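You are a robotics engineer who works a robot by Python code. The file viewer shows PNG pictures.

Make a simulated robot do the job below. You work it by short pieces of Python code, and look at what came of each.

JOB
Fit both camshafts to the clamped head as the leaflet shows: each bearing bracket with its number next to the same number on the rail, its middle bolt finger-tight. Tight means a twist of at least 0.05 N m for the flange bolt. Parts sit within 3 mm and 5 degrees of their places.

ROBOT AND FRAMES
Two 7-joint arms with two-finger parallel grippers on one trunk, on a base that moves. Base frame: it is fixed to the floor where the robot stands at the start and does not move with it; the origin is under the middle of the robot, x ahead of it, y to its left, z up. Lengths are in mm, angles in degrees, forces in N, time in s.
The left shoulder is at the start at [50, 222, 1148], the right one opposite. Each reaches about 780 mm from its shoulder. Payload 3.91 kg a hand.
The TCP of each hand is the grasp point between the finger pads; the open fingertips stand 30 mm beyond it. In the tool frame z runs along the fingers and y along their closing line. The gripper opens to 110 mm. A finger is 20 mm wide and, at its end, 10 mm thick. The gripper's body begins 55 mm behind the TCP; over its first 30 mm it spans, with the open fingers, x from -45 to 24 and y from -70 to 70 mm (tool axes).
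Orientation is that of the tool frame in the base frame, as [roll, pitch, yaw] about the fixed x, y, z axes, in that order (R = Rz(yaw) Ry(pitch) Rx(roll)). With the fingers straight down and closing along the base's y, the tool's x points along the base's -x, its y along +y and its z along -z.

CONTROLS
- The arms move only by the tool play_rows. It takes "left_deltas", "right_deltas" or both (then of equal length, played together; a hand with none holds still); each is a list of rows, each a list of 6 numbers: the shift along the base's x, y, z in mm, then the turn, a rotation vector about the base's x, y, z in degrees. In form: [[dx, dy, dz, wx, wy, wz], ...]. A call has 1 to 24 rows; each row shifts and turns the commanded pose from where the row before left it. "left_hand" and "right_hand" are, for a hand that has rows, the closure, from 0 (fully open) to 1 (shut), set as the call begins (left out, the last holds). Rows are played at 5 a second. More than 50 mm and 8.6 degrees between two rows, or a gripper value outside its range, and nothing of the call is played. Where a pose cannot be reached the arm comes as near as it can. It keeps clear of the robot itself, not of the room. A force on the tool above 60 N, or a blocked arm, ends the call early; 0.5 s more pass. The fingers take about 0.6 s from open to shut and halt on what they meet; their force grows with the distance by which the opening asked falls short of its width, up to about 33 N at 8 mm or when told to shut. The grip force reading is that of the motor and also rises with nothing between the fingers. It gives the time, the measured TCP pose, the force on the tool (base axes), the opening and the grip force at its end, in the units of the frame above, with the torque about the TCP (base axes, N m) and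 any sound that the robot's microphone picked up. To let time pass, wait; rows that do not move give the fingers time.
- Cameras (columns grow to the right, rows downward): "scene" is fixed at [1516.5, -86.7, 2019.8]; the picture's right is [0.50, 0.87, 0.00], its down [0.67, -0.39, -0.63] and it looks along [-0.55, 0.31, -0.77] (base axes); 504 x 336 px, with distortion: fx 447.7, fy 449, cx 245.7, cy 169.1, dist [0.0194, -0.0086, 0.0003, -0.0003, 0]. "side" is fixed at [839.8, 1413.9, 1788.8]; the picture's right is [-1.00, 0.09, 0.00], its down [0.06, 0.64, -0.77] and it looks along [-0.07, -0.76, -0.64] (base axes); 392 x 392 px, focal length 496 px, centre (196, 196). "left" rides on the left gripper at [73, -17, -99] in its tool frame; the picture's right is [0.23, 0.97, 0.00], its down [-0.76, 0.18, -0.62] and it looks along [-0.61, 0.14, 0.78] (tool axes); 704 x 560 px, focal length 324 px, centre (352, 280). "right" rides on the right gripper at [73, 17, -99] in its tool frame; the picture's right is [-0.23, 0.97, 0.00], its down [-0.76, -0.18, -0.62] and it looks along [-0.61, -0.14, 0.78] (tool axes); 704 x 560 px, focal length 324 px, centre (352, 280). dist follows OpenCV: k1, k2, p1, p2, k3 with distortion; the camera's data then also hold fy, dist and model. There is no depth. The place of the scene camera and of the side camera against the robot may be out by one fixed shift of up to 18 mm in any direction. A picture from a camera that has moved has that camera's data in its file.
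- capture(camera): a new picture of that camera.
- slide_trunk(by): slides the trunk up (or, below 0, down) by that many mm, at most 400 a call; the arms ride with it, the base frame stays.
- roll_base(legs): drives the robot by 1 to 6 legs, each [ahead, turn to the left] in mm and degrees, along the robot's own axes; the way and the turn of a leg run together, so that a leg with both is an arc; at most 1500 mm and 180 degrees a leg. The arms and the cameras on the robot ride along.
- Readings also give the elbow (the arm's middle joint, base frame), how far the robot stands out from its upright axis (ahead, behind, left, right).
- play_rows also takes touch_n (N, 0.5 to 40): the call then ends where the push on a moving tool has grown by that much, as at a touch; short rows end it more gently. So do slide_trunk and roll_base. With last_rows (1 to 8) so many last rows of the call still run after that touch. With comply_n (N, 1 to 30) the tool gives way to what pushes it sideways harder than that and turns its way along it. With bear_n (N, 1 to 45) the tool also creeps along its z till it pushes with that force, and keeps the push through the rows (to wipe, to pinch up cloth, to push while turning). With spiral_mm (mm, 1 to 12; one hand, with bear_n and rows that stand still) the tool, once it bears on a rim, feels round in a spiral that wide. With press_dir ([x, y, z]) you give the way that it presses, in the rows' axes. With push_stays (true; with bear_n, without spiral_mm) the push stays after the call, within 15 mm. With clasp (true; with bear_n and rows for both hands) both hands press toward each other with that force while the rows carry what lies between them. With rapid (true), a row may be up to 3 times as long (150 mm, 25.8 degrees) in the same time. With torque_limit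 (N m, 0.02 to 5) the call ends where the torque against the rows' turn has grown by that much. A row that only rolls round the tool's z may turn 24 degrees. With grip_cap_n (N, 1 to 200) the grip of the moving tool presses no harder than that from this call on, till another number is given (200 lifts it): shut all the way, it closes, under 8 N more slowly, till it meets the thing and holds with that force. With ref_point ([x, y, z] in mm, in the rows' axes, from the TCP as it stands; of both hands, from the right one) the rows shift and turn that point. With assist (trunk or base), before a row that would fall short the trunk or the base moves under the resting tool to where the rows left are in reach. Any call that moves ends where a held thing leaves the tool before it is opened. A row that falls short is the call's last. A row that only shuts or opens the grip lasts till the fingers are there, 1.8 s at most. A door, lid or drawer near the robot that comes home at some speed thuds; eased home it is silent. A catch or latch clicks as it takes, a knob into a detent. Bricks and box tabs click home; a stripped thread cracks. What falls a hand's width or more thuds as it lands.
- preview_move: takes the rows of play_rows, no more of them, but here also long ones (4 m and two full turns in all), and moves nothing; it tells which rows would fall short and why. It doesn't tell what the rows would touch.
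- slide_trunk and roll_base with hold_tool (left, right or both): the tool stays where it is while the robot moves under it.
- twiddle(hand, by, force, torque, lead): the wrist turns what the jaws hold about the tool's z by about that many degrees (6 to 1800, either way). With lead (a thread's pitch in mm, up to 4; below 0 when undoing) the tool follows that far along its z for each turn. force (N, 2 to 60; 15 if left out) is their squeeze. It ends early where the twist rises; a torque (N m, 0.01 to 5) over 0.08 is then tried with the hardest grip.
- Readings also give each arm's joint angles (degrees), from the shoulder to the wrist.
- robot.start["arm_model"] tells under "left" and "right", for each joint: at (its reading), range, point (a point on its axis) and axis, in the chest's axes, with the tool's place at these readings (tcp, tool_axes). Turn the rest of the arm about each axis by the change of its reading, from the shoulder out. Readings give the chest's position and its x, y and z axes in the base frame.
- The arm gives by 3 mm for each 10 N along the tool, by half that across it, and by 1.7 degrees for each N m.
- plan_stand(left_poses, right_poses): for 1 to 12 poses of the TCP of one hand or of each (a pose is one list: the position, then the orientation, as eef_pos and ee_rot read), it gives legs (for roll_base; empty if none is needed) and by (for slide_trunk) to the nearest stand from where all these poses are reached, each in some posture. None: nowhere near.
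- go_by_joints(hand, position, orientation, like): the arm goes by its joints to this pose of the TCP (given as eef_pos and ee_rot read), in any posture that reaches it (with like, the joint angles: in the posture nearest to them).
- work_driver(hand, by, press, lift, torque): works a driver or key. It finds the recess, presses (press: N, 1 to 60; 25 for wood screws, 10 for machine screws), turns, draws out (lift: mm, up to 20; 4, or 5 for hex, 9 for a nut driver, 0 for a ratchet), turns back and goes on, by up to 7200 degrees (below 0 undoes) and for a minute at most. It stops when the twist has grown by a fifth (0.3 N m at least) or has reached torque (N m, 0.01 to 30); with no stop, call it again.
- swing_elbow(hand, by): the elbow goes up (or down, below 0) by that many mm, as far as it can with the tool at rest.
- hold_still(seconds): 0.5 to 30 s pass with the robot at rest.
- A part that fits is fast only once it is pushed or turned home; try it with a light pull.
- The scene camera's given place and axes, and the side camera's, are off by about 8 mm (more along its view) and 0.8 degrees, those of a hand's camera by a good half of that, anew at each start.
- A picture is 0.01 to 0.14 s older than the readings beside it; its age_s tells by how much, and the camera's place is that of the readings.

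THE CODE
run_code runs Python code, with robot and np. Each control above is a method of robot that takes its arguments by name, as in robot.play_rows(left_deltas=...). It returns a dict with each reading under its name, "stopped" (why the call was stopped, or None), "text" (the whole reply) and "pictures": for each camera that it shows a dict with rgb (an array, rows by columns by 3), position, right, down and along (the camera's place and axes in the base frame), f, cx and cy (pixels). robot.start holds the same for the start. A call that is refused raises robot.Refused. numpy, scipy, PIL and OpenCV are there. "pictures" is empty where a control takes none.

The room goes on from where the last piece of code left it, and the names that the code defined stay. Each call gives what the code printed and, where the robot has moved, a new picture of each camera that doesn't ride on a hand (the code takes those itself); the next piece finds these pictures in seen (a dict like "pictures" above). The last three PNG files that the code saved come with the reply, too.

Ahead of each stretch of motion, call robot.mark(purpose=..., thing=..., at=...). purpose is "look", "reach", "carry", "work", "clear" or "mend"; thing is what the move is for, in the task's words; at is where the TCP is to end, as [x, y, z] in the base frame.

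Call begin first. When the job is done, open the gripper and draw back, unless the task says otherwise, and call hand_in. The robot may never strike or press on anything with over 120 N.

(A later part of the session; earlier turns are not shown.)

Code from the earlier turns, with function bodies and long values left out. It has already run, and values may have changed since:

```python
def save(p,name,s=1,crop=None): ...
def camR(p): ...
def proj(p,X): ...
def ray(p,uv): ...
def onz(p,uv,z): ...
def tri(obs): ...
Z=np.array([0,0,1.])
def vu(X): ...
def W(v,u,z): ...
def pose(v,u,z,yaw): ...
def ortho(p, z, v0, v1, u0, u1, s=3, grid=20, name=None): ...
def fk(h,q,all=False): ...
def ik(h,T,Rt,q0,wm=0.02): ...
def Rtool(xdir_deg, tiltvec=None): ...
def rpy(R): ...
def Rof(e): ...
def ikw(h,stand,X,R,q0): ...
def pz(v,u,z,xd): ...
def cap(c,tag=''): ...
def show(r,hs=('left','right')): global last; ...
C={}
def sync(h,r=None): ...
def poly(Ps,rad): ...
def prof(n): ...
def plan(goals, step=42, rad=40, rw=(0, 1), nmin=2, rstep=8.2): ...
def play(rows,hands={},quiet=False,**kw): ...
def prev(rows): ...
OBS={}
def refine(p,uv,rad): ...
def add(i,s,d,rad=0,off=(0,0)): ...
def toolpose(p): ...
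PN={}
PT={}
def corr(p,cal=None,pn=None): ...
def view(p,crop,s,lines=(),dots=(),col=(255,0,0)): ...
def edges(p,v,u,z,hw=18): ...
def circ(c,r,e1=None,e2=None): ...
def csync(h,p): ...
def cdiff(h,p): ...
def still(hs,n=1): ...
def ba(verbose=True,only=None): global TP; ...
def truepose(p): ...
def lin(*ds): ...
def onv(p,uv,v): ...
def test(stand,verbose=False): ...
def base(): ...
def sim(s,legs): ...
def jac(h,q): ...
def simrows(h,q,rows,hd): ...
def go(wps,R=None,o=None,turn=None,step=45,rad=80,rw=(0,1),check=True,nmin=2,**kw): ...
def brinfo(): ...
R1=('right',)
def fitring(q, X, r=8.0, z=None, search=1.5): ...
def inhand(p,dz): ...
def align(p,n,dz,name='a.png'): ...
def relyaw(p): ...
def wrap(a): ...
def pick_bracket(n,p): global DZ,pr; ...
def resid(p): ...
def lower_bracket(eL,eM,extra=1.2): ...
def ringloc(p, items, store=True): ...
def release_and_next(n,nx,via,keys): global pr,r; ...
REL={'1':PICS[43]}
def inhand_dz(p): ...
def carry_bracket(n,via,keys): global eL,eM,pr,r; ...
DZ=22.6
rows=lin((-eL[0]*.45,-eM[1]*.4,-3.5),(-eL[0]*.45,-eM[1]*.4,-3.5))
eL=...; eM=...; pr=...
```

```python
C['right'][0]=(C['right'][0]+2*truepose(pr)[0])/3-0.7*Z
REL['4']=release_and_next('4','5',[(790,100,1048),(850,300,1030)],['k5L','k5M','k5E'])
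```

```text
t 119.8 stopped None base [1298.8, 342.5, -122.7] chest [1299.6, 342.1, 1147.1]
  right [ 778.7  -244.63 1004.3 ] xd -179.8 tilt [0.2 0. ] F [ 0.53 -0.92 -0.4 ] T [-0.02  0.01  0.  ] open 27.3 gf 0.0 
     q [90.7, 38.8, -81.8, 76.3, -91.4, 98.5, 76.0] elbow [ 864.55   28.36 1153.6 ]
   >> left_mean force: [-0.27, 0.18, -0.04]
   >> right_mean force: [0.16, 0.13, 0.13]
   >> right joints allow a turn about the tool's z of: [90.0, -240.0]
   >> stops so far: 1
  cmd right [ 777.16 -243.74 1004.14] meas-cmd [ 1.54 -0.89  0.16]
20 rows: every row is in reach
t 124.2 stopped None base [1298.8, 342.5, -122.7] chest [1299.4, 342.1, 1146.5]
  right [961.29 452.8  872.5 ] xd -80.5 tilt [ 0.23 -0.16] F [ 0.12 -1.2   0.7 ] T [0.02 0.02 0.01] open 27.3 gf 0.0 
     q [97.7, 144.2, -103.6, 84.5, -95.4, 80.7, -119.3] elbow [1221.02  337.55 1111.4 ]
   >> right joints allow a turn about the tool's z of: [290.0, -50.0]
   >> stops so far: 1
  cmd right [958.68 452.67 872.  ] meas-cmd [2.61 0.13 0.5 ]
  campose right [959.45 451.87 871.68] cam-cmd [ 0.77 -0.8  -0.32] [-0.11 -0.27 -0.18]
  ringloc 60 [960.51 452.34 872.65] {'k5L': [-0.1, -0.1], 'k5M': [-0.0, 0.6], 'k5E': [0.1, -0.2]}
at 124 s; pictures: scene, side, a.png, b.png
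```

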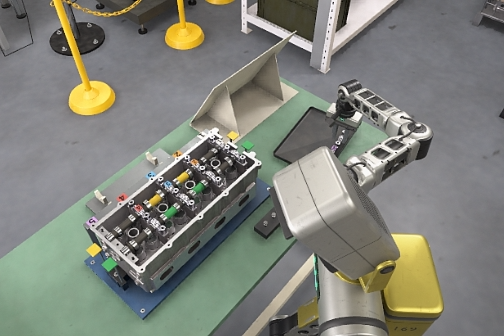

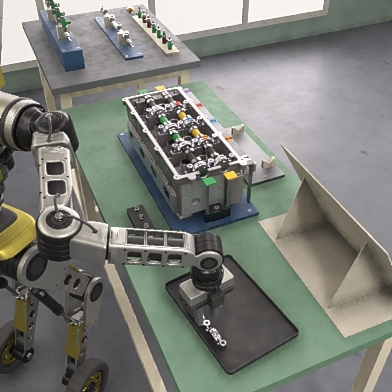

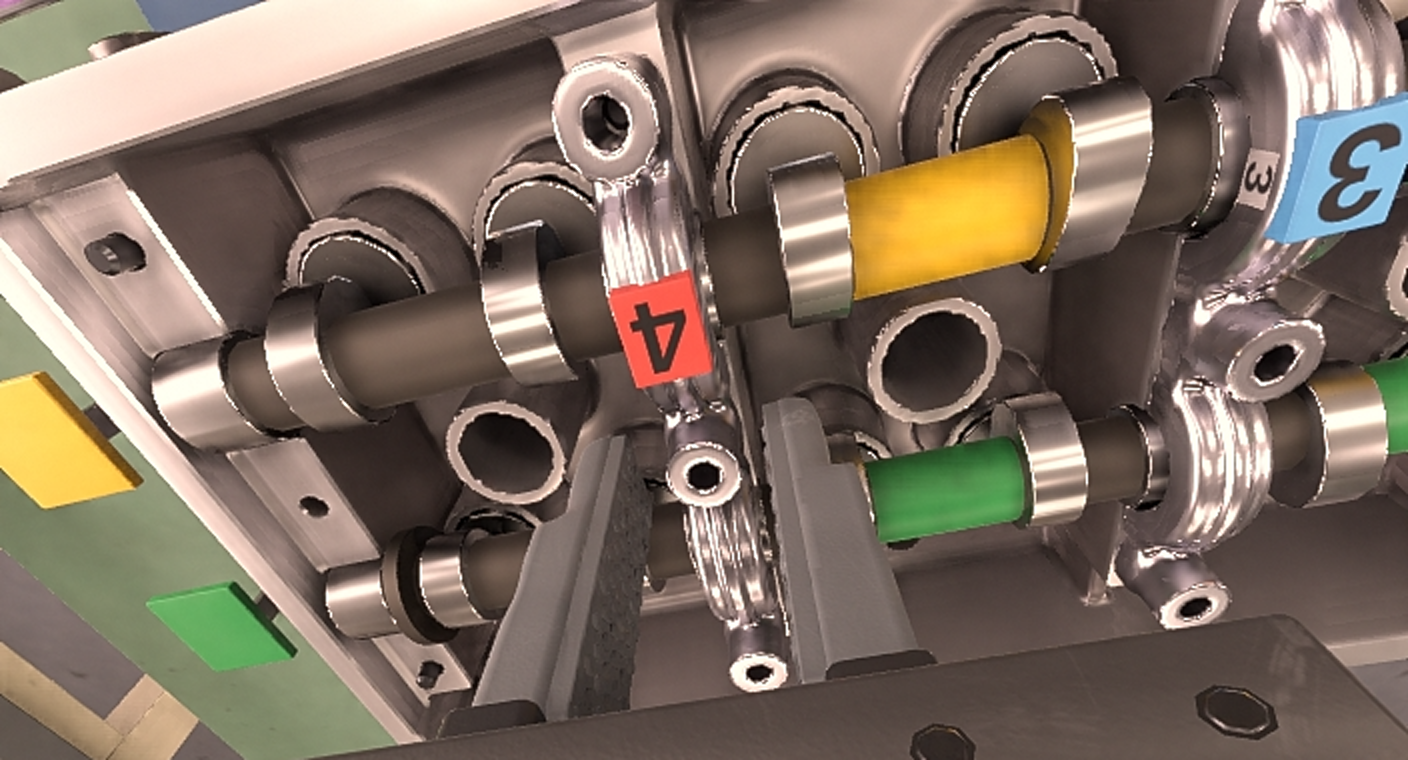

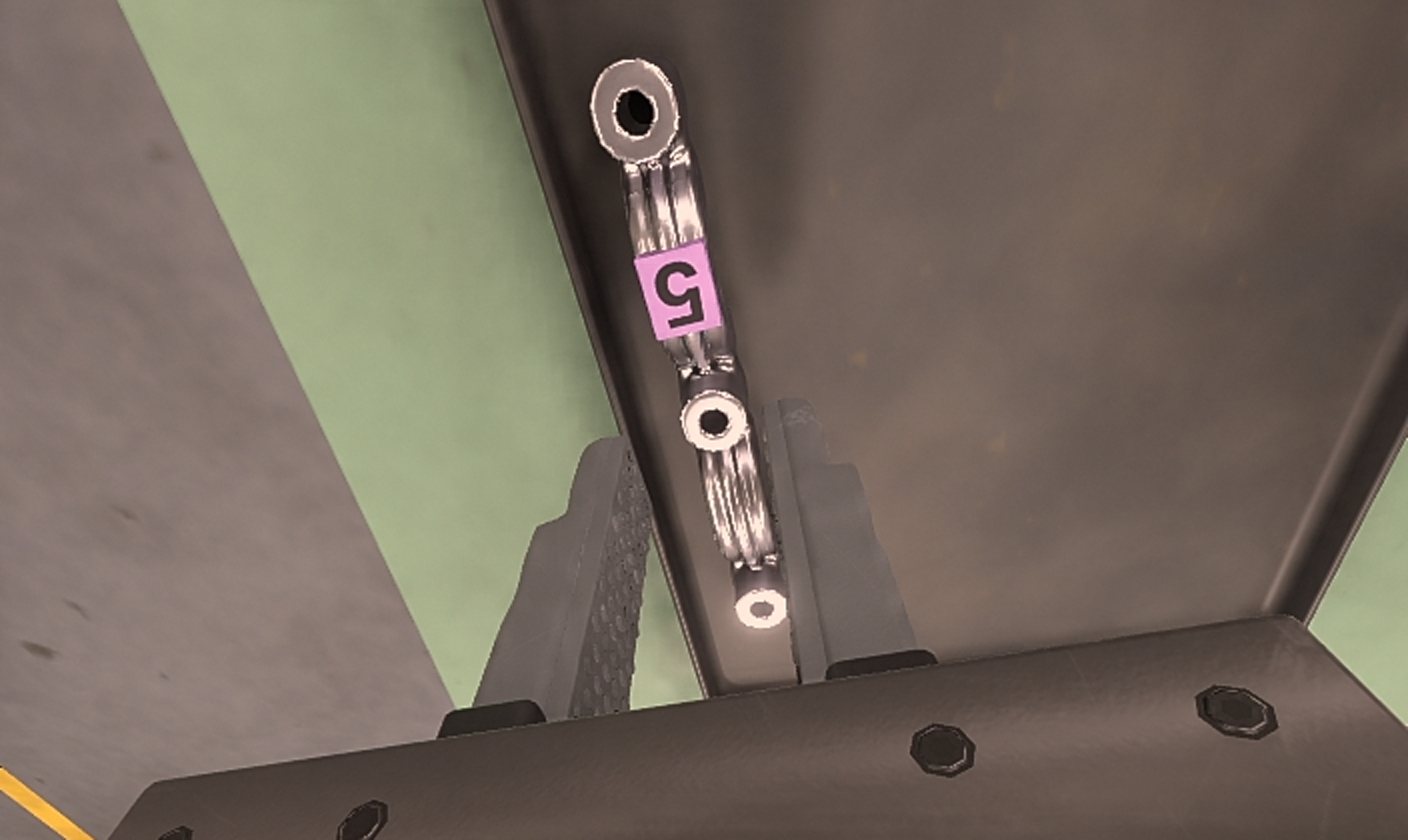

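```python
add(REL['4']['id'],2,{'K4M':(704,476),'K4E':(759,673),'m5':(314,507),'t4':(506,453),'t3':(934,360),'K3M':(1277,362),'K3E':(1195,607)})
pick_bracket('5',pr); DZ=22.9; inhand_dz(pr)
ba(False)
m=vu(PT['m5']); c=vu(C['right'][0])
robot.mark(purpose='carry',thing='bearing bracket 5',at=list(W(m[0],m[1],1004)))
r=go([(c[0],c[1],950),(820,250,1052),(m[0],m[1]+1,1052),(m[0],m[1]+1,1025)],Rtool(180),step=48,rad=70,rw=(0.06,0.8))
pr=cap('right','over_k5'); cdiff('right',pr); ringloc(pr,['t4','K4M','K4E']); eL,eM=align(pr,5,DZ)
```

```text
need [ -1.85   0.45 -26.68] 0.2585018086241462 true-cmd [ 1.82 -0.34  0.65] len 126.69468892230555
t 125.3 stopped None base [1298.8, 342.5, -122.7] chest [1299.5, 341.4, 1146.6]
  right [960.19 453.28 845.6 ] xd -80.5 tilt [ 0.33 -0.15] F [-0.06  0.76 -0.2 ] T [ 0.03 -0.01 -0.02] open 27.3 gf 0.1 
     q [98.1, 142.8, -108.5, 82.3, -94.8, 76.1, -119.7] elbow [1215.95  340.33 1108.3 ]
   >> right joints allow a turn about the tool's z of: [290.0, -50.0]
   >> stops so far: 1
  cmd right [957.57 452.99 845.58] meas-cmd [2.62 0.29 0.02]
t 125.8 stopped None base [1298.8, 342.5, -122.7] chest [1299.4, 341.3, 1146.6]
  right [959.87 452.97 845.7 ] xd -79.9 tilt [ 0.31 -0.05] F [ 0.44  0.06 -0.4 ] T [-0.    0.02 -0.02] open 15.6 gf 33.0 
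     q [98.0, 142.8, -108.5, 82.4, -94.7, 76.1, -120.1] elbow [1215.95  340.33 1108.3 ]
   >> left_mean force: [0.05, -0.05, 0.27]
   >> right_mean force: [0.11, -0.01, -0.01]
   >> right joints allow a turn about the tool's z of: [290.0, -50.0]
   >> stops so far: 1
  cmd right [957.57 452.99 845.58] meas-cmd [ 2.3  -0.02  0.12]
  in hand [63.52 -0.23 22.3 ] [ 0.36 -0.25 22.3 ] len 63.153834923799074
22 rows: every row is in reach
t 130.6 stopped None base [1298.8, 342.6, -122.7] chest [1299.1, 341.4, 1146.9]
  right [ 774.53 -343.96 1025.5 ] xd 179.7 tilt [-0.1  0. ] F [-0.38 -0.19 -0.7 ] T [-0.01 -0.01 -0.02] open 15.7 gf 32.8 
     q [93.6, 16.0, -80.7, 46.2, -94.7, 99.7, 69.3] elbow [ 894.83  -85.53 1168.4 ]
   >> right joints allow a turn about the tool's z of: [100.0, -240.0]
   >> stops so far: 1
  cmd right [ 775.81 -345.86 1025.  ] meas-cmd [-1.28  1.9   0.5 ]
  campose right [ 773.45 -343.93 1025.28] cam-cmd [-2.36  1.93  0.28] [-0.13  0.13 -0.37]
Traceback (most recent call last):
  File "code54", line 8, in <module>
    pr=cap('right','over_k5'); cdiff('right',pr); ringloc(pr,['t4','K4M','K4E']); eL,eM=align(pr,5,DZ)
                                                  ~~~~~~~^^^^^^^^^^^^^^^^^^^^^^^
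  File "code46", line 16, in ringloc
    best=PT[k]
         ~~^^^
KeyError: 'K4M'
at 131 s; pictures: scene, side, right.png
```

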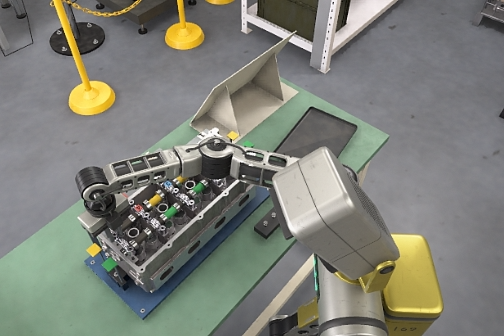

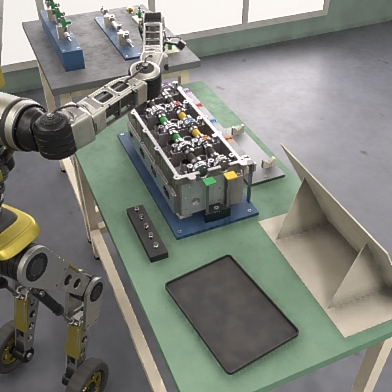

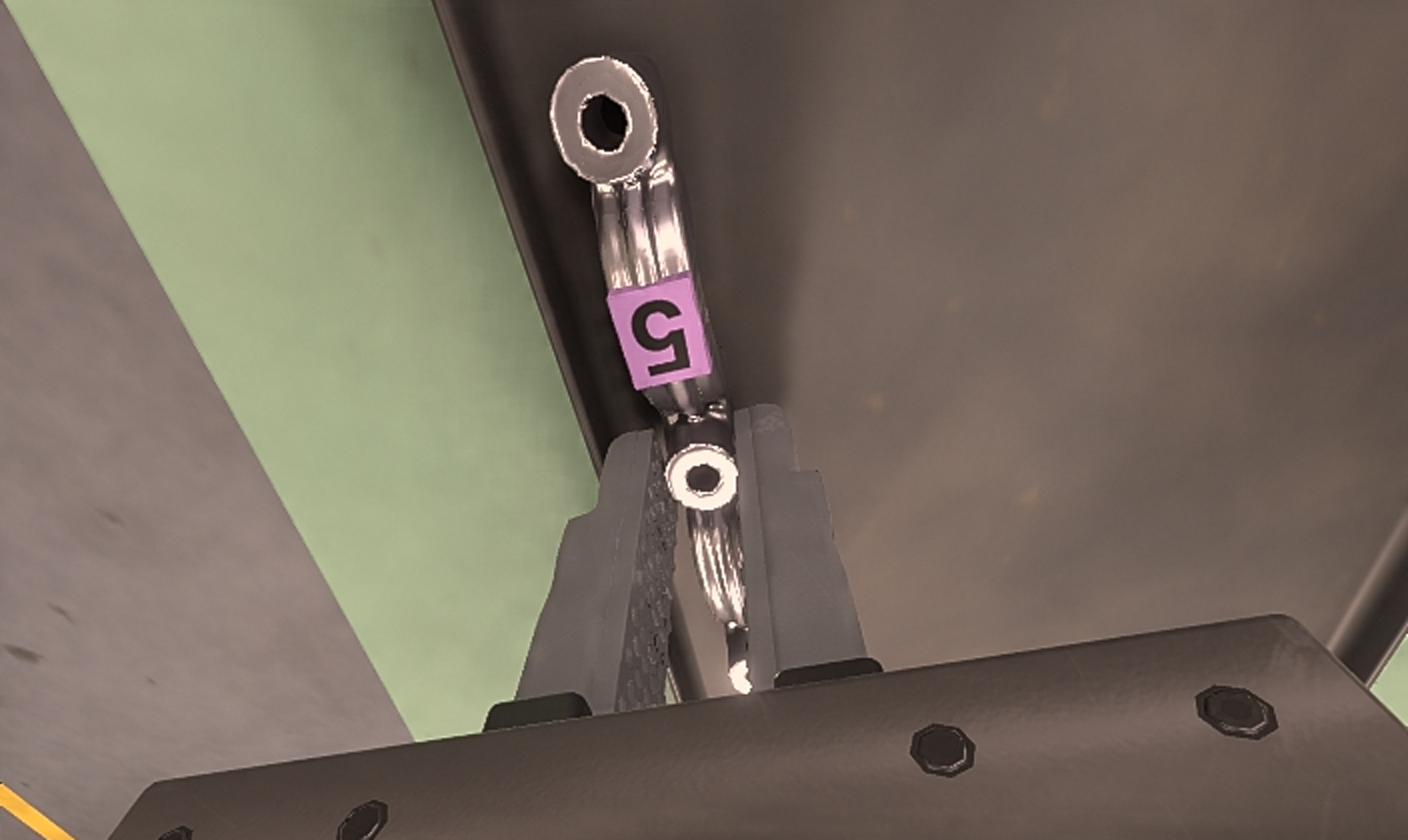

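```python
DZ=22.0
for k in('K4M','K4E'): PT[k]=onz(corr(REL['4']),OBS[REL['4']['id'],k],PT['K3'+k[2]][2])
ringloc(pr,['t4','K4M','K4E','rN5']); ba(False); resid(pr); eL,eM=align(pr,5,DZ)
for k in ['m1','K1M','K1E','m2','K2M','K2E','m3','K3M','K3E','m4','K4M','K4E','m5','B1','B2','B3']: print(k,vu(PT[k]))
```

```text
ringloc 62 [ 774.01 -343.21 1026.03] {'t4': [0.0, -0.4], 'K4M': [-0.2, 0.7], 'K4E': [0.1, 0.1], 'rN5': [0.1, -0.2]}
res {'t4': [-0.1, -0.3], 'K4M': [0.1, 0.4], 'K4E': [0.0, 0.0], 'rN5': [0.1, -0.0]} pose [ 773.97 -343.13 1026.08]
L-pin [-2.3   3.87 44.22] M-m [-2.46  3.56 44.1 ] len 62.84 yaw err -0.28
m1 [776.74  79.04 960.19]
K1M [775.75  80.57 981.4 ]
K1E [839.52  80.72 981.56]
m2 [776.42 -27.94 959.98]
K2M [775.85 -28.29 982.  ]
K2E [839.14 -28.06 981.5 ]
m3 [ 776.17 -136.02  959.9 ]
K3M [ 776.76 -135.47  981.96]
K3E [ 839.74 -135.69  981.82]
m4 [ 775.85 -243.13  959.69]
K4M [ 776.26 -243.57  982.33]
K4E [ 839.41 -243.32  982.18]
m5 [ 775.76 -346.88  959.98]
B1 [981.78 181.27 839.62]
B2 [983.41 138.37 837.99]
B3 [981.62 101.15 839.25]
at 131 s; pictures: a.png
```

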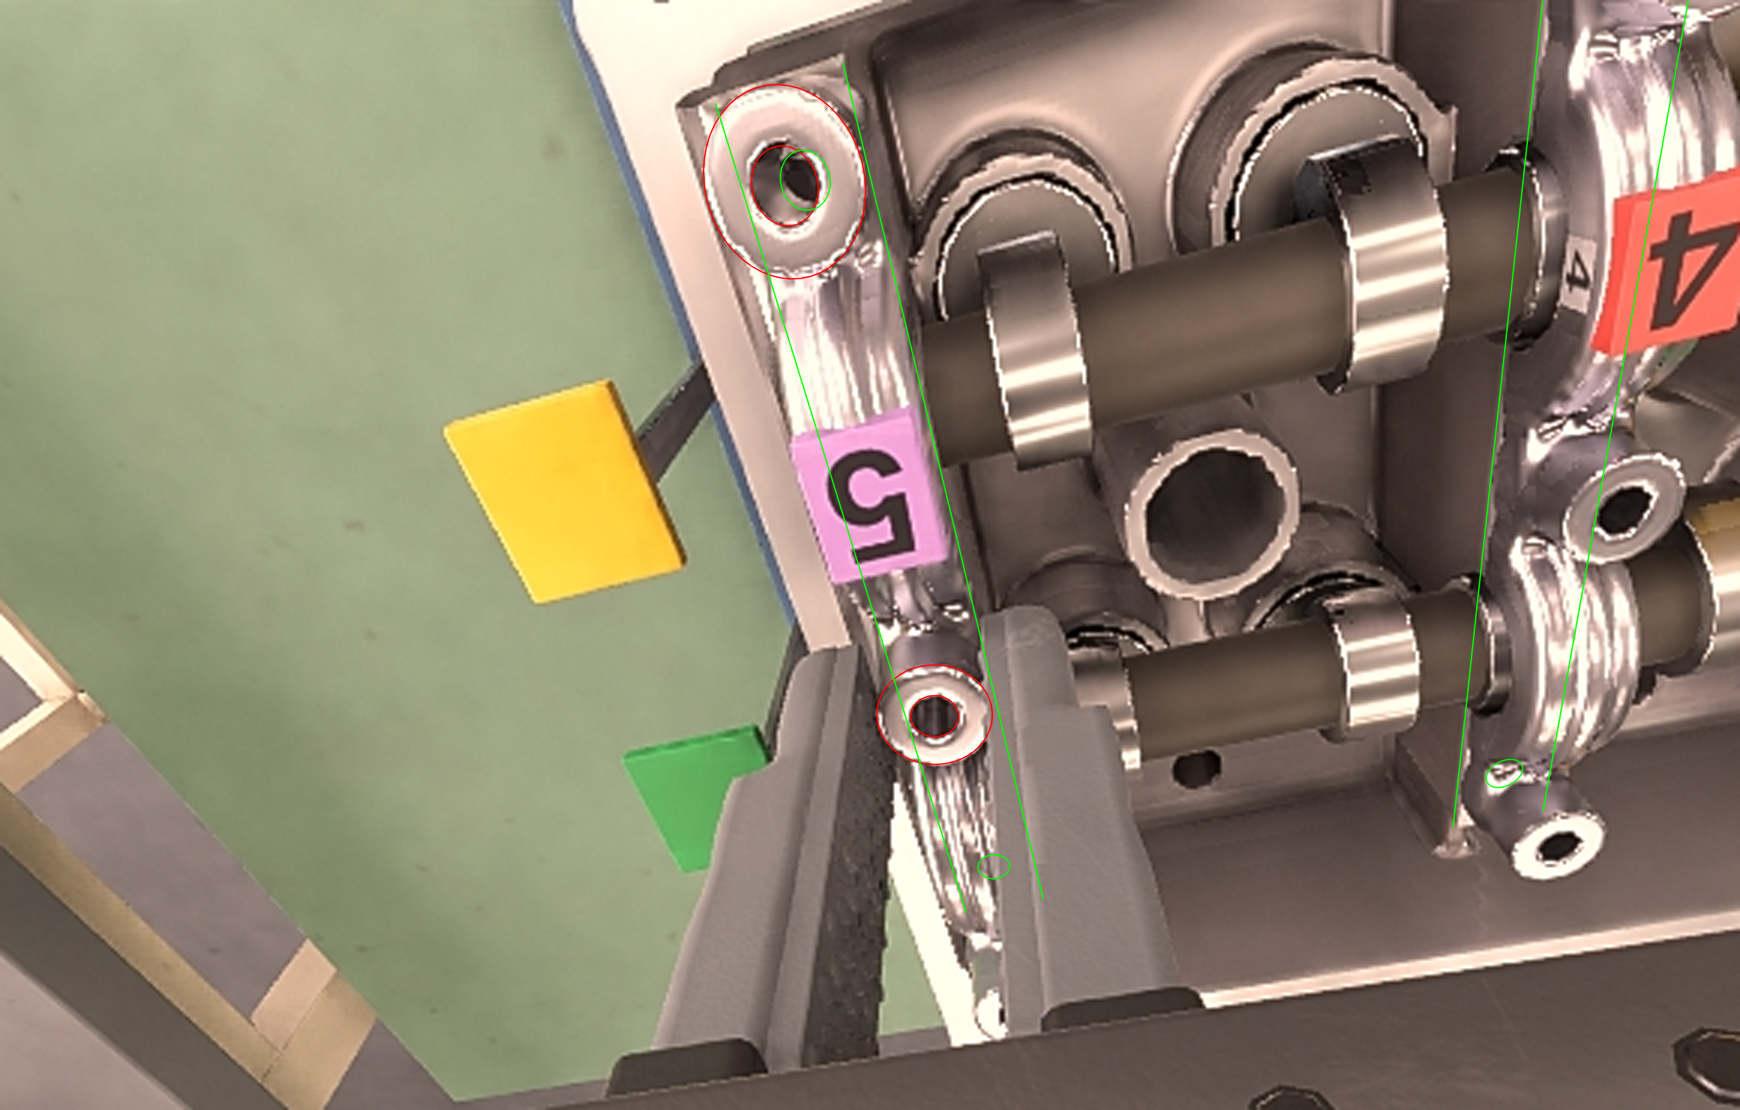

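```python
r=play({'right':lin((1.0,-1.6,-1.5),(1.0,-1.6,-2))})
pr=cap('right','near_k5'); ringloc(pr,['t4','K4M','K4E','rN5']); eL,eM=align(pr,5,DZ,'b.png')
if max(abs(eL[0]),abs(eM[1]))<1.6:
    r=play({'right':lin((-eL[0]*.7,-eM[1]*.7,-3.5),(0,0,-3.5))},touch_n=4)
    pr=cap('right','near_k5b'); ringloc(pr,['t4','K4M','K4E']); eL,eM=align(pr,5,DZ,'a.png')
```

```text
t 131.5 stopped None base [1298.8, 342.5, -122.7] chest [1299.3, 341.3, 1146.9]
  right [ 777.52 -346.67 1024.1 ] xd 179.8 tilt [-0.  -0.1] F [-0.35  0.22 -1.  ] T [ 0.01 -0.03  0.01] open 15.7 gf 33.1 
     q [93.3, 15.2, -80.7, 45.5, -94.8, 99.3, 69.3] elbow [ 897.65  -89.97 1166.7 ]
   >> right joints allow a turn about the tool's z of: [100.0, -240.0]
   >> stops so far: 1
  cmd right [ 777.81 -349.06 1021.5 ] meas-cmd [-0.29  2.39  2.6 ]
  ringloc 63 [ 773.57 -347.9  1024.69] {'t4': [0.5, 1.7], 'K4M': [-2.0, 1.3], 'K4E': [0.6, -0.7], 'rN5': [-0.0, -1.7]}
L-pin [-2.72 -0.22 42.91] M-m [-2.89 -1.28 42.71] len 62.84 yaw err -0.96
at 131 s; pictures: scene, side, b.png
```

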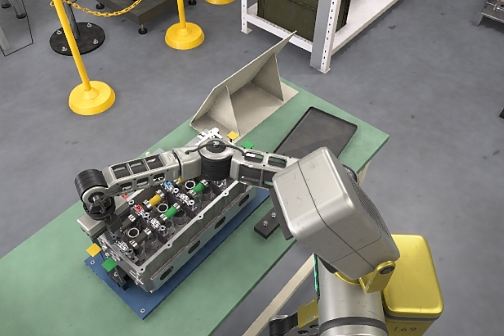

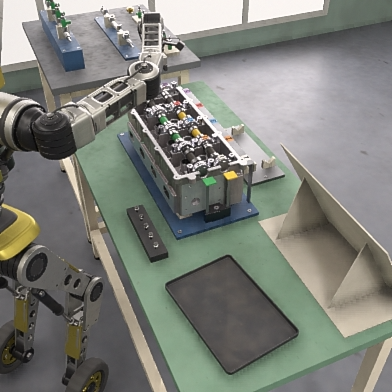

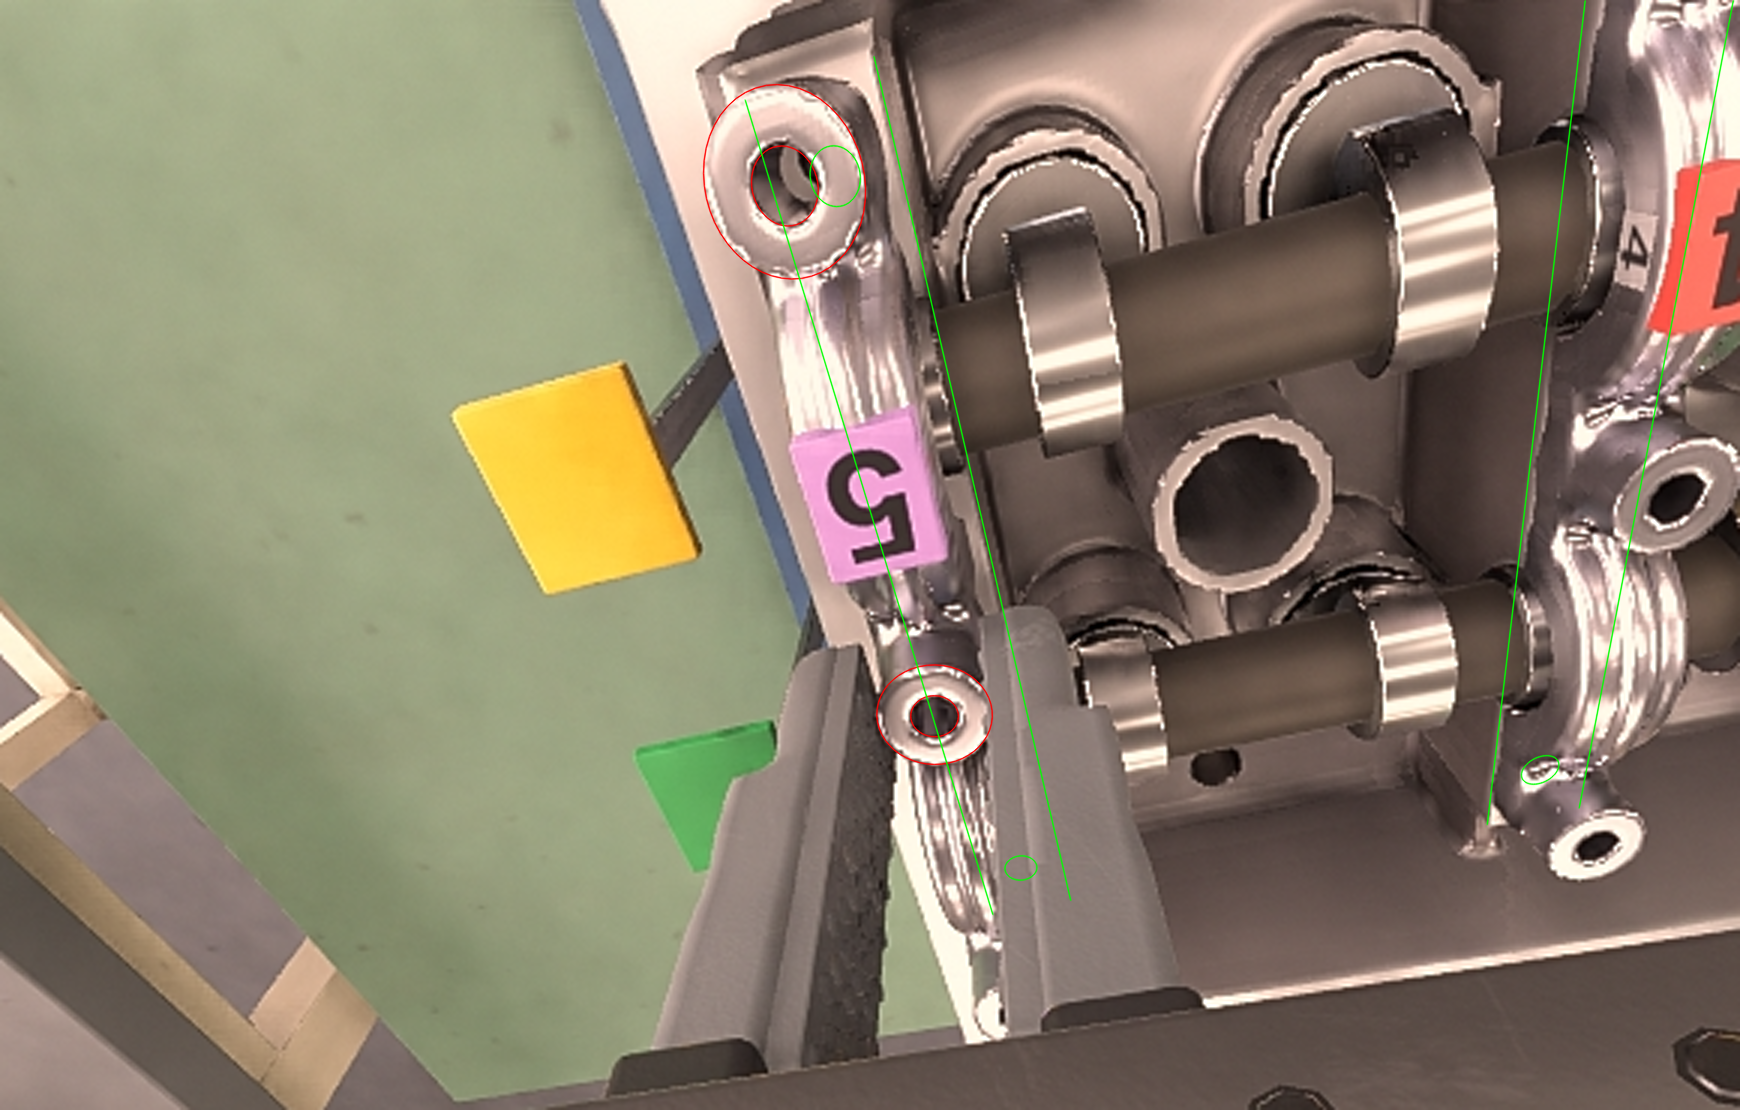

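```python
def forget(p):
    for key in [k for k in OBS if k[0]==p['id']]: del OBS[key]
    PN.pop(p['id'],None)
forget(pr); ringloc(pr,['t4','K4M','K4E']); eL,eM=align(pr,5,DZ,'b.png')
if max(abs(eL[0]),abs(eM[1]))<1.6:
    r=play({'right':lin((-eL[0]*.7,-eM[1]*.7,-4),(0,0,-4))},touch_n=4)
    pr=cap('right','near_k5b'); ringloc(pr,['t4','K4M','K4E']); eL,eM=align(pr,5,DZ,'a.png')
```

```text
ringloc 63 [ 776.12 -347.49 1022.96] {'t4': [0.0, -0.3], 'K4M': [-0.1, 0.2], 'K4E': [-0.0, 0.0]}
L-pin [-0.17 -0.65 41.15] M-m [-0.33 -0.87 40.99] len 62.84 yaw err -0.20
t 132.2 stopped None base [1298.8, 342.5, -122.7] chest [1299.3, 341.2, 1146.9]
  right [ 778.67 -348.86 1014.8 ] xd 179.8 tilt [-0.  -0.2] F [ 0.91 -1.05 -0.2 ] T [-0.03 -0.02 -0.03] open 15.7 gf 32.7 
     q [92.4, 15.7, -80.9, 46.6, -95.0, 98.5, 69.8] elbow [ 897.01  -85.95 1160.6 ]
   >> right joints allow a turn about the tool's z of: [100.0, -240.0]
   >> stops so far: 1
  cmd right [ 777.93 -348.46 1013.5 ] meas-cmd [ 0.75 -0.4   1.3 ]
  ringloc 64 [ 777.05 -347.3  1014.26] {'t4': [-0.5, -0.3], 'K4M': [0.2, 0.2], 'K4E': [0.1, 0.2]}
L-pin [ 0.8  -0.42 32.34] M-m [ 0.64 -0.63 32.28] len 62.84 yaw err -0.19
at 132 s; pictures: scene, side, b.png, a.png
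```

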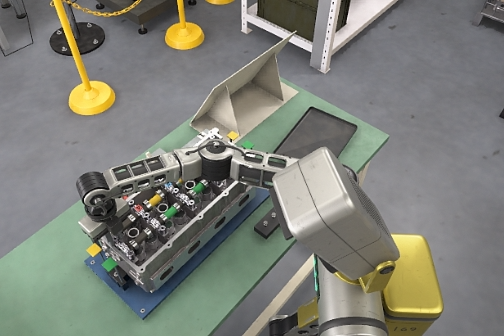

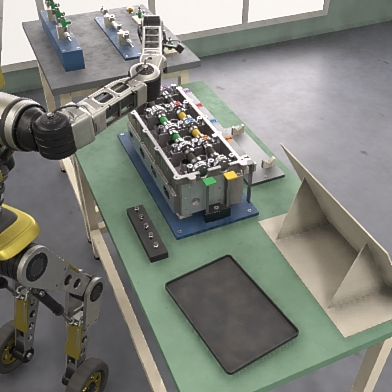

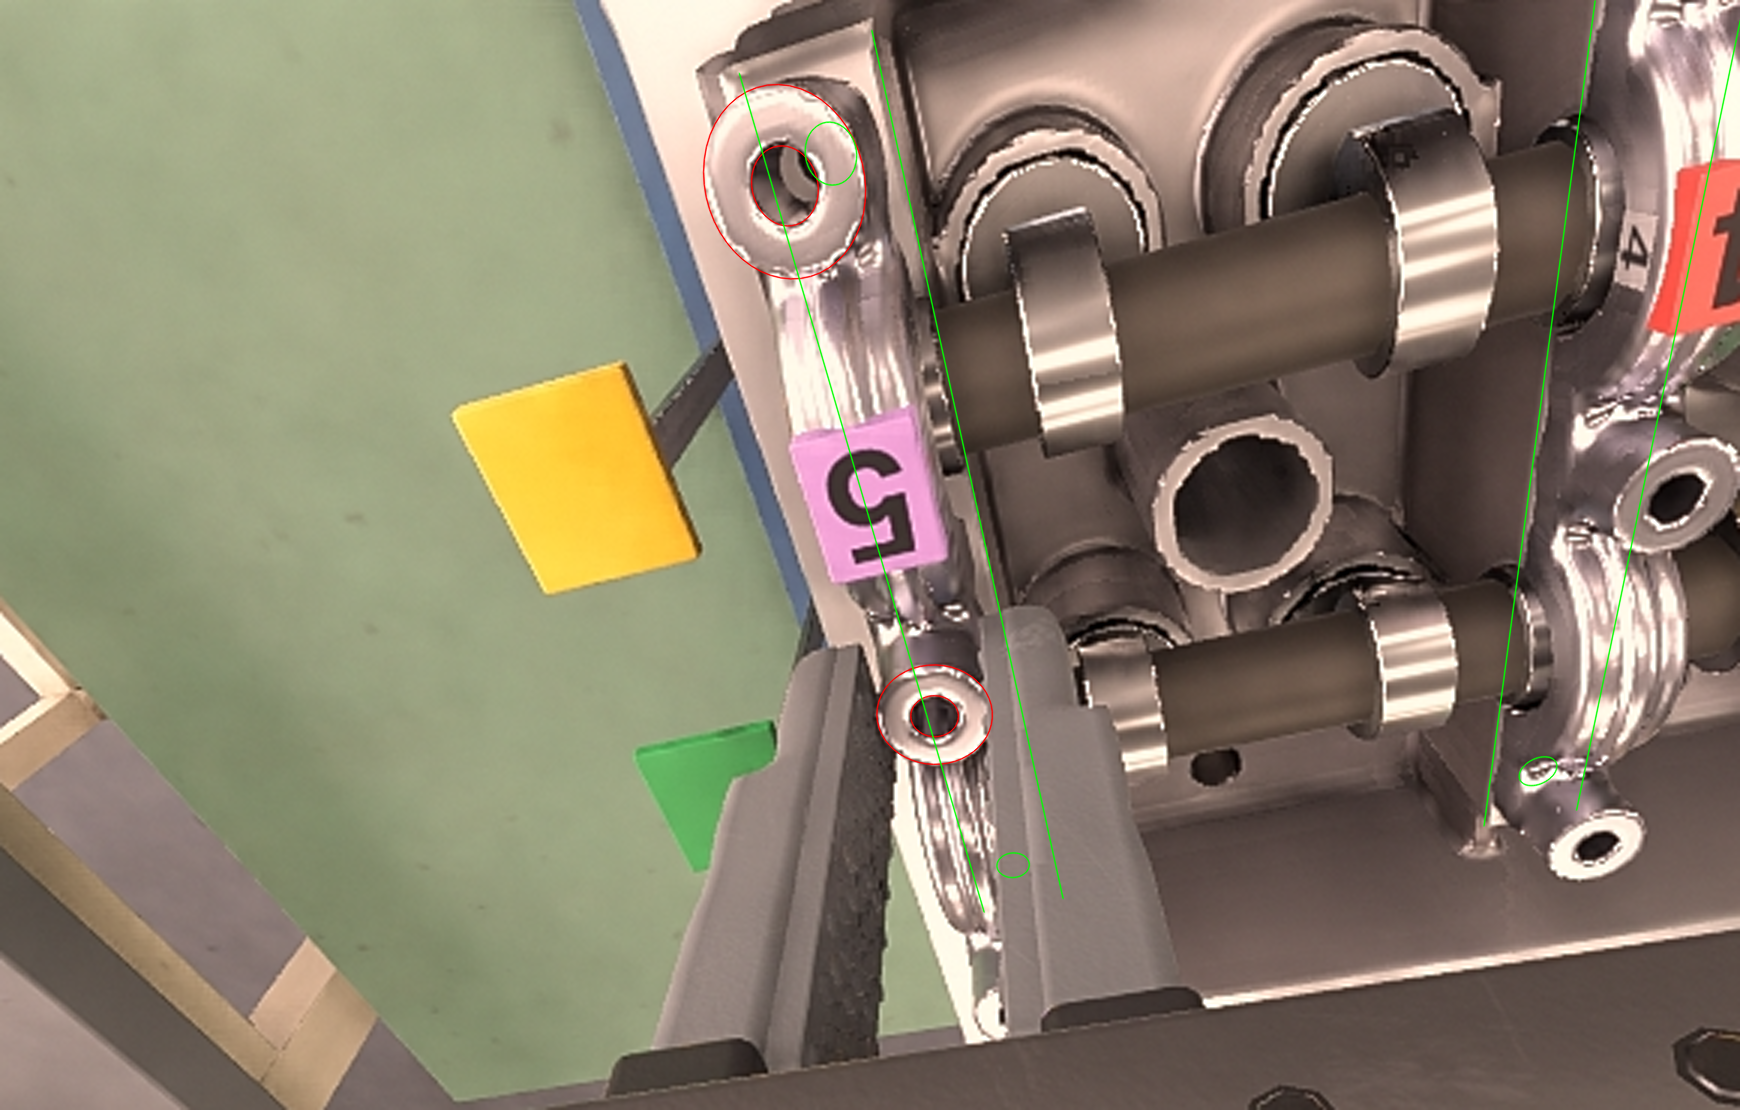

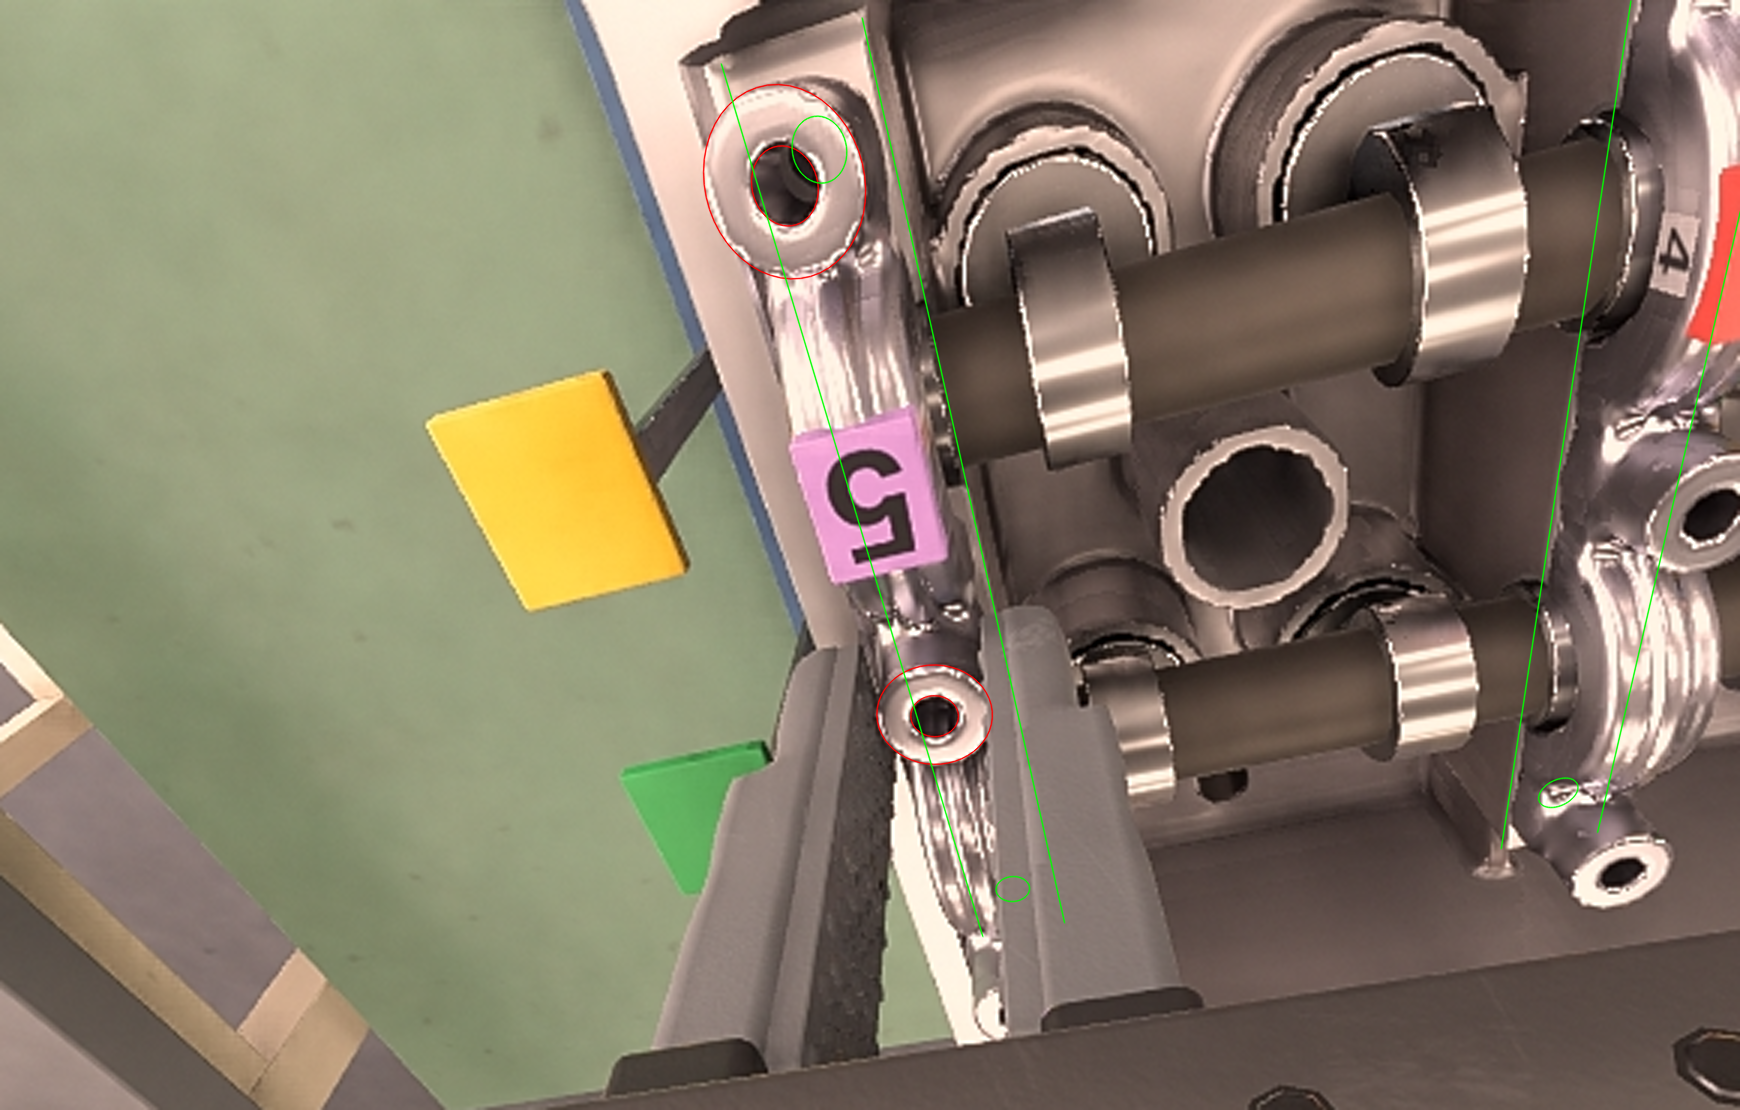

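```python
r=lower_bracket(eL+[.4,-.2,0],eM+[.4,0,0],0.6)
pr=cap('right','seat_k5'); qr=ringloc(pr,['t4','K4M','K4E']); eL,eM=align(pr,5,DZ)
```

```text
t 133.8 stopped None base [1298.8, 342.6, -122.7] chest [1299.5, 341.6, 1147.0]
  right [ 776.65 -348.91 1004.4 ] xd 179.6 tilt [-0.2 -0.1] F [-0.48 -0.16  2.6 ] T [-0.01  0.17  0.02] open 15.7 gf 32.7 
     q [91.4, 16.0, -81.2, 47.1, -95.4, 97.4, 70.0] elbow [ 896.74  -88.6  1156.3 ]
   >> right joints allow a turn about the tool's z of: [100.0, -240.0]
   >> stops so far: 1
  cmd right [ 776.79 -347.83 1001.72] meas-cmd [-0.14 -1.08  2.68]
  ringloc 65 [ 776.27 -347.03 1004.33] {'t4': [-0.1, -0.7], 'K4M': [0.1, 0.2], 'K4E': [-0.1, 0.2]}
L-pin [-0.04 -0.16 22.59] M-m [-0.2  -0.39 22.35] len 62.84 yaw err -0.21
at 134 s; pictures: scene, side, a.png
```

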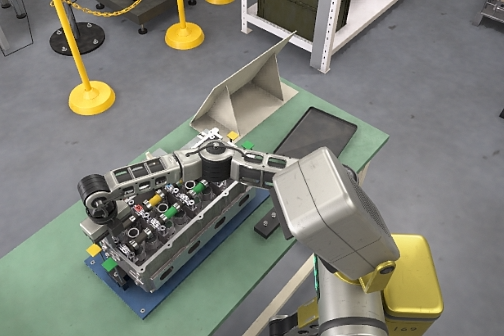

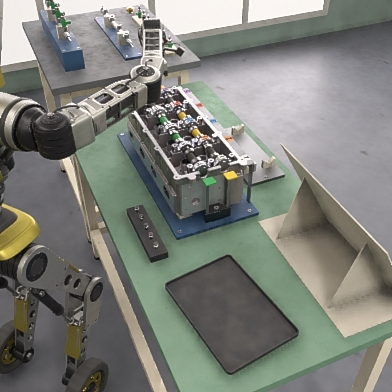

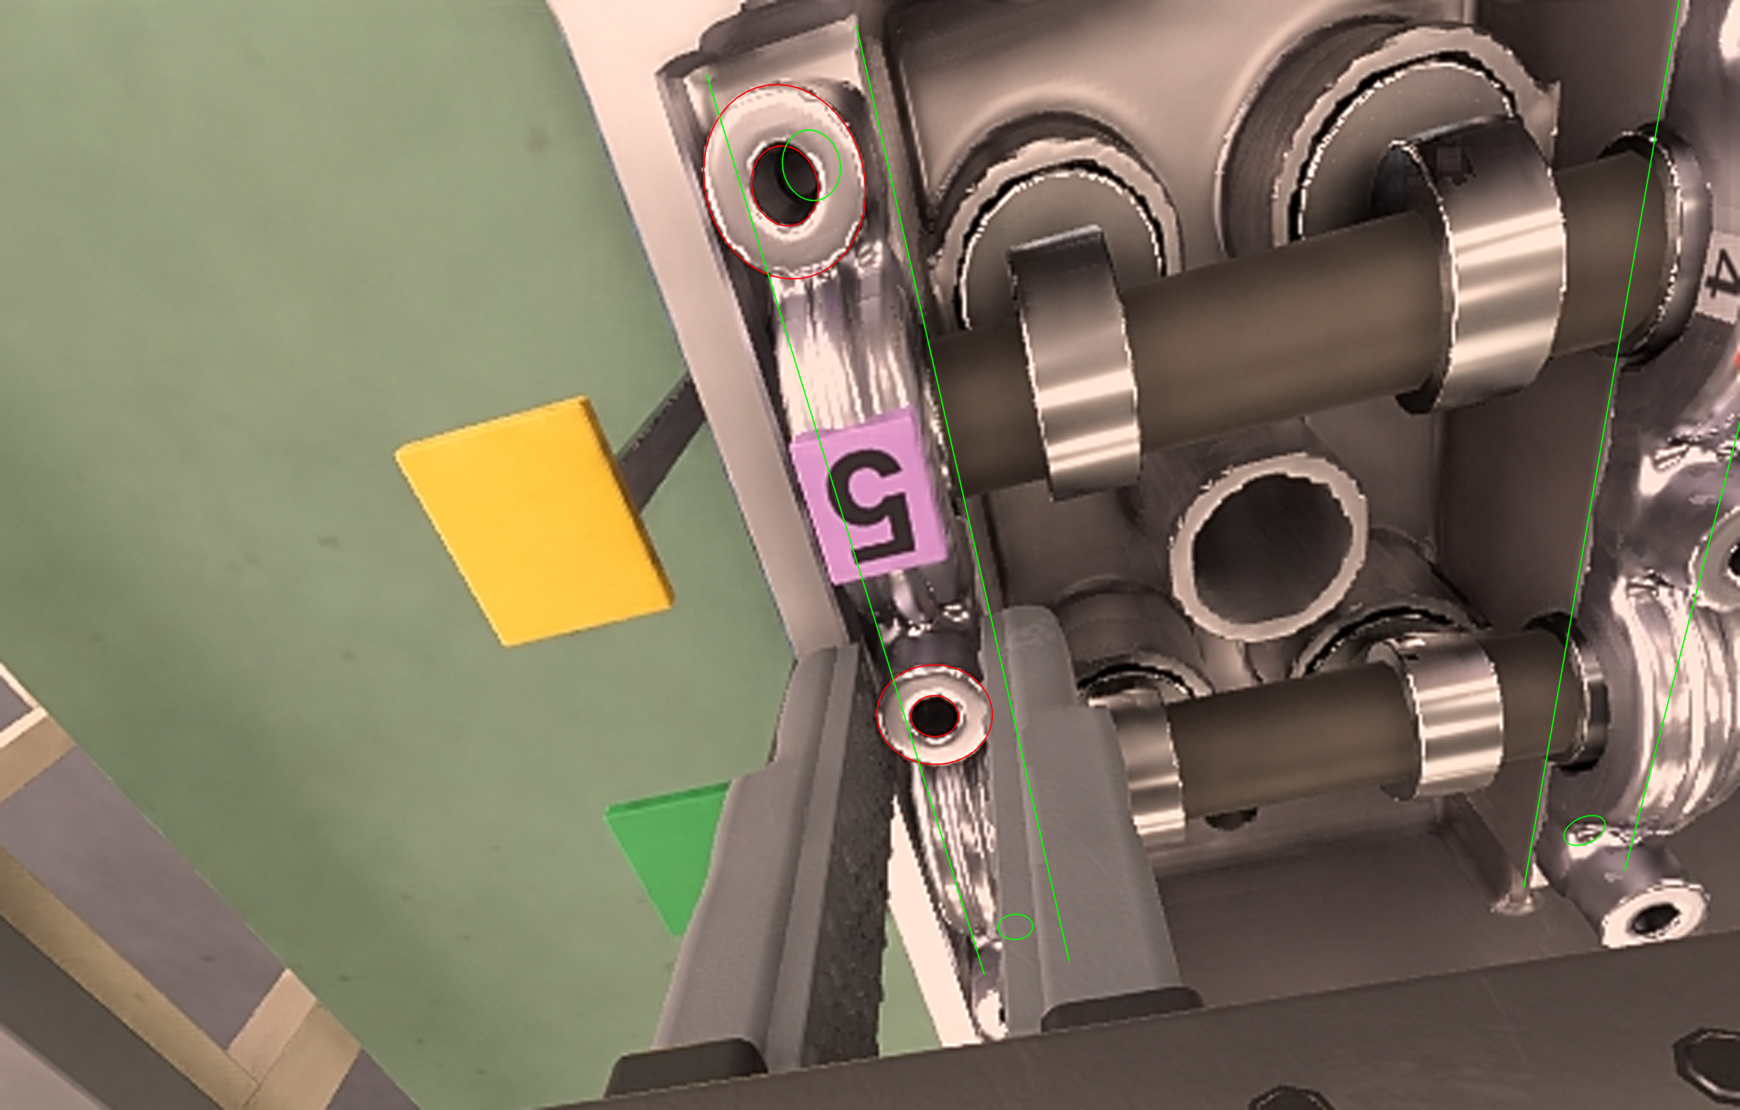

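```python
robot.mark(purpose='clear',thing='bearing bracket 5',at=list(W(776,-347,1085)))
r=play(still(R1),{'right':26})
REL['5']=cap('right','rel_k5'); save(REL['5']['rgb'][:380],'a.png',2)
r=robot.slide_trunk(by=80); show(r)
pr=cap('right','up_k5'); ringloc(pr,['t4','K4M','K4E','K3M']); save(pr['rgb'][:400],'b.png',2)
sync('right'); C['right'][0]=(C['right'][0]+2*truepose(pr)[0])/3
BZ=839.5
robot.mark(purpose='reach',thing='flange bolt',at=list(W(981.6,21,BZ+25)))
r=go([(900,-60,1050),(955,10,985),(981.6,21,930),(981.6,21,895)],Rtool(-90),rad=60,rw=(0,.85))
pr=cap('right','pre_b5'); cdiff('right',pr); save(pr['rgb'][:420],'right.png',2.4)
```

```text
t 134.8 stopped None base [1298.8, 342.5, -122.7] chest [1299.4, 341.4, 1146.9]
  right [ 776.52 -348.97 1004.4 ] xd 179.7 tilt [-0.1 -0.2] F [ 0.5 -0.7 -0.4] T [ 0.03 -0.   -0.03] open 25.6 gf 0.1 
     q [91.5, 16.0, -81.2, 47.1, -95.3, 97.5, 69.9] elbow [ 896.74  -88.6  1156.3 ]
   >> left_mean force: [-0.05, 0.0, 0.12]
   >> right_mean force: [-0.23, 0.18, -0.21]
   >> right joints allow a turn about the tool's z of: [100.0, -240.0]
   >> stops so far: 1
  cmd right [ 776.79 -347.83 1001.72] meas-cmd [-0.27 -1.15  2.68]
t 136.4 stopped None base [1298.8, 342.5, -122.7] chest [1299.3, 341.7, 1227.2]
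  left [1282.69 -514.45 1229.7 ] xd -51.9 tilt [0.08 0.06] F [-0.16  0.16  0.3 ] T [-0.    0.02  0.02] open 32.2 gf 0.0 
     q [133.7, 70.1, -98.2, 119.7, 120.3, -110.7, -36.5] elbow [1544.73 -569.44 1305.7 ]
  right [ 777.83 -347.62 1083.2 ] xd 179.7 tilt [-0.1  0. ] F [-0.47  0.16  0.2 ] T [-0.03  0.02  0.03] open 25.6 gf 0.1 
     q [91.2, 16.0, -81.1, 47.1, -95.5, 97.4, 70.0] elbow [ 896.48  -84.4  1237.7 ]
   >> stops so far: 1
  ringloc 67 [ 775.25 -348.02 1084.93] {'t4': [-0.0, -0.1], 'K4M': [-1.1, -0.1], 'K4E': [-0.5, -1.0], 'K3M': [1.9, 1.9]}
15 rows: right hand would fall short: row 12 (row 12: joint 4 at its end (1 is at the shoulder); short by 11.0 mm and 2.0 degrees; another posture of the arm reaches the last pose; with assist the robot looks for a place from which the rows are in reach)
[[  90.   20.  -81.   55.  -95.   98.   70.]
 [  89.   28.  -80.   68.  -94.   98.   69.]
 [  88.   36.  -80.   81.  -93.   98.   66.]
 [  87.   43.  -80.   92.  -92.   98.   61.]
 [  86.   51.  -79.  101.  -91.   98.   56.]
 [  85.   58.  -79.  110.  -91.   97.   49.]
 [  84.   65.  -79.  118.  -90.   96.   42.]
 [  82.   73.  -79.  125.  -90.   95.   34.]
 [  80.   81.  -79.  132.  -90.   92.   25.]
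 [  78.   88.  -82.  138.  -93.   88.   15.]
 [  74.   94.  -85.  143.  -98.   82.    7.]
 [  69.   98.  -91.  146. -106.   76.   -1.]
 [  64.   97.  -97.  146. -116.   70.    3.]
 [  61.   94. -101.  144. -123.   66.    5.]
 [  59.   93. -102.  142. -125.   64.    6.]]
Traceback (most recent call last):
  File "code59", line 10, in <module>
    r=go([(900,-60,1050),(955,10,985),(981.6,21,930),(981.6,21,895)],Rtool(-90),rad=60,rw=(0,.85))
  File "code35", line 7, in go
    print(simrows('right',last['right_joint angles'],rows['right'],218.5).round(0)); raise RuntimeError('not in reach')
                                                                                     ^^^^^^^^^^^^^^^^^^^^^^^^^^^^^^^^^^
RuntimeError: not in reach
at 136 s; pictures: scene, side, a.png, b.png
```

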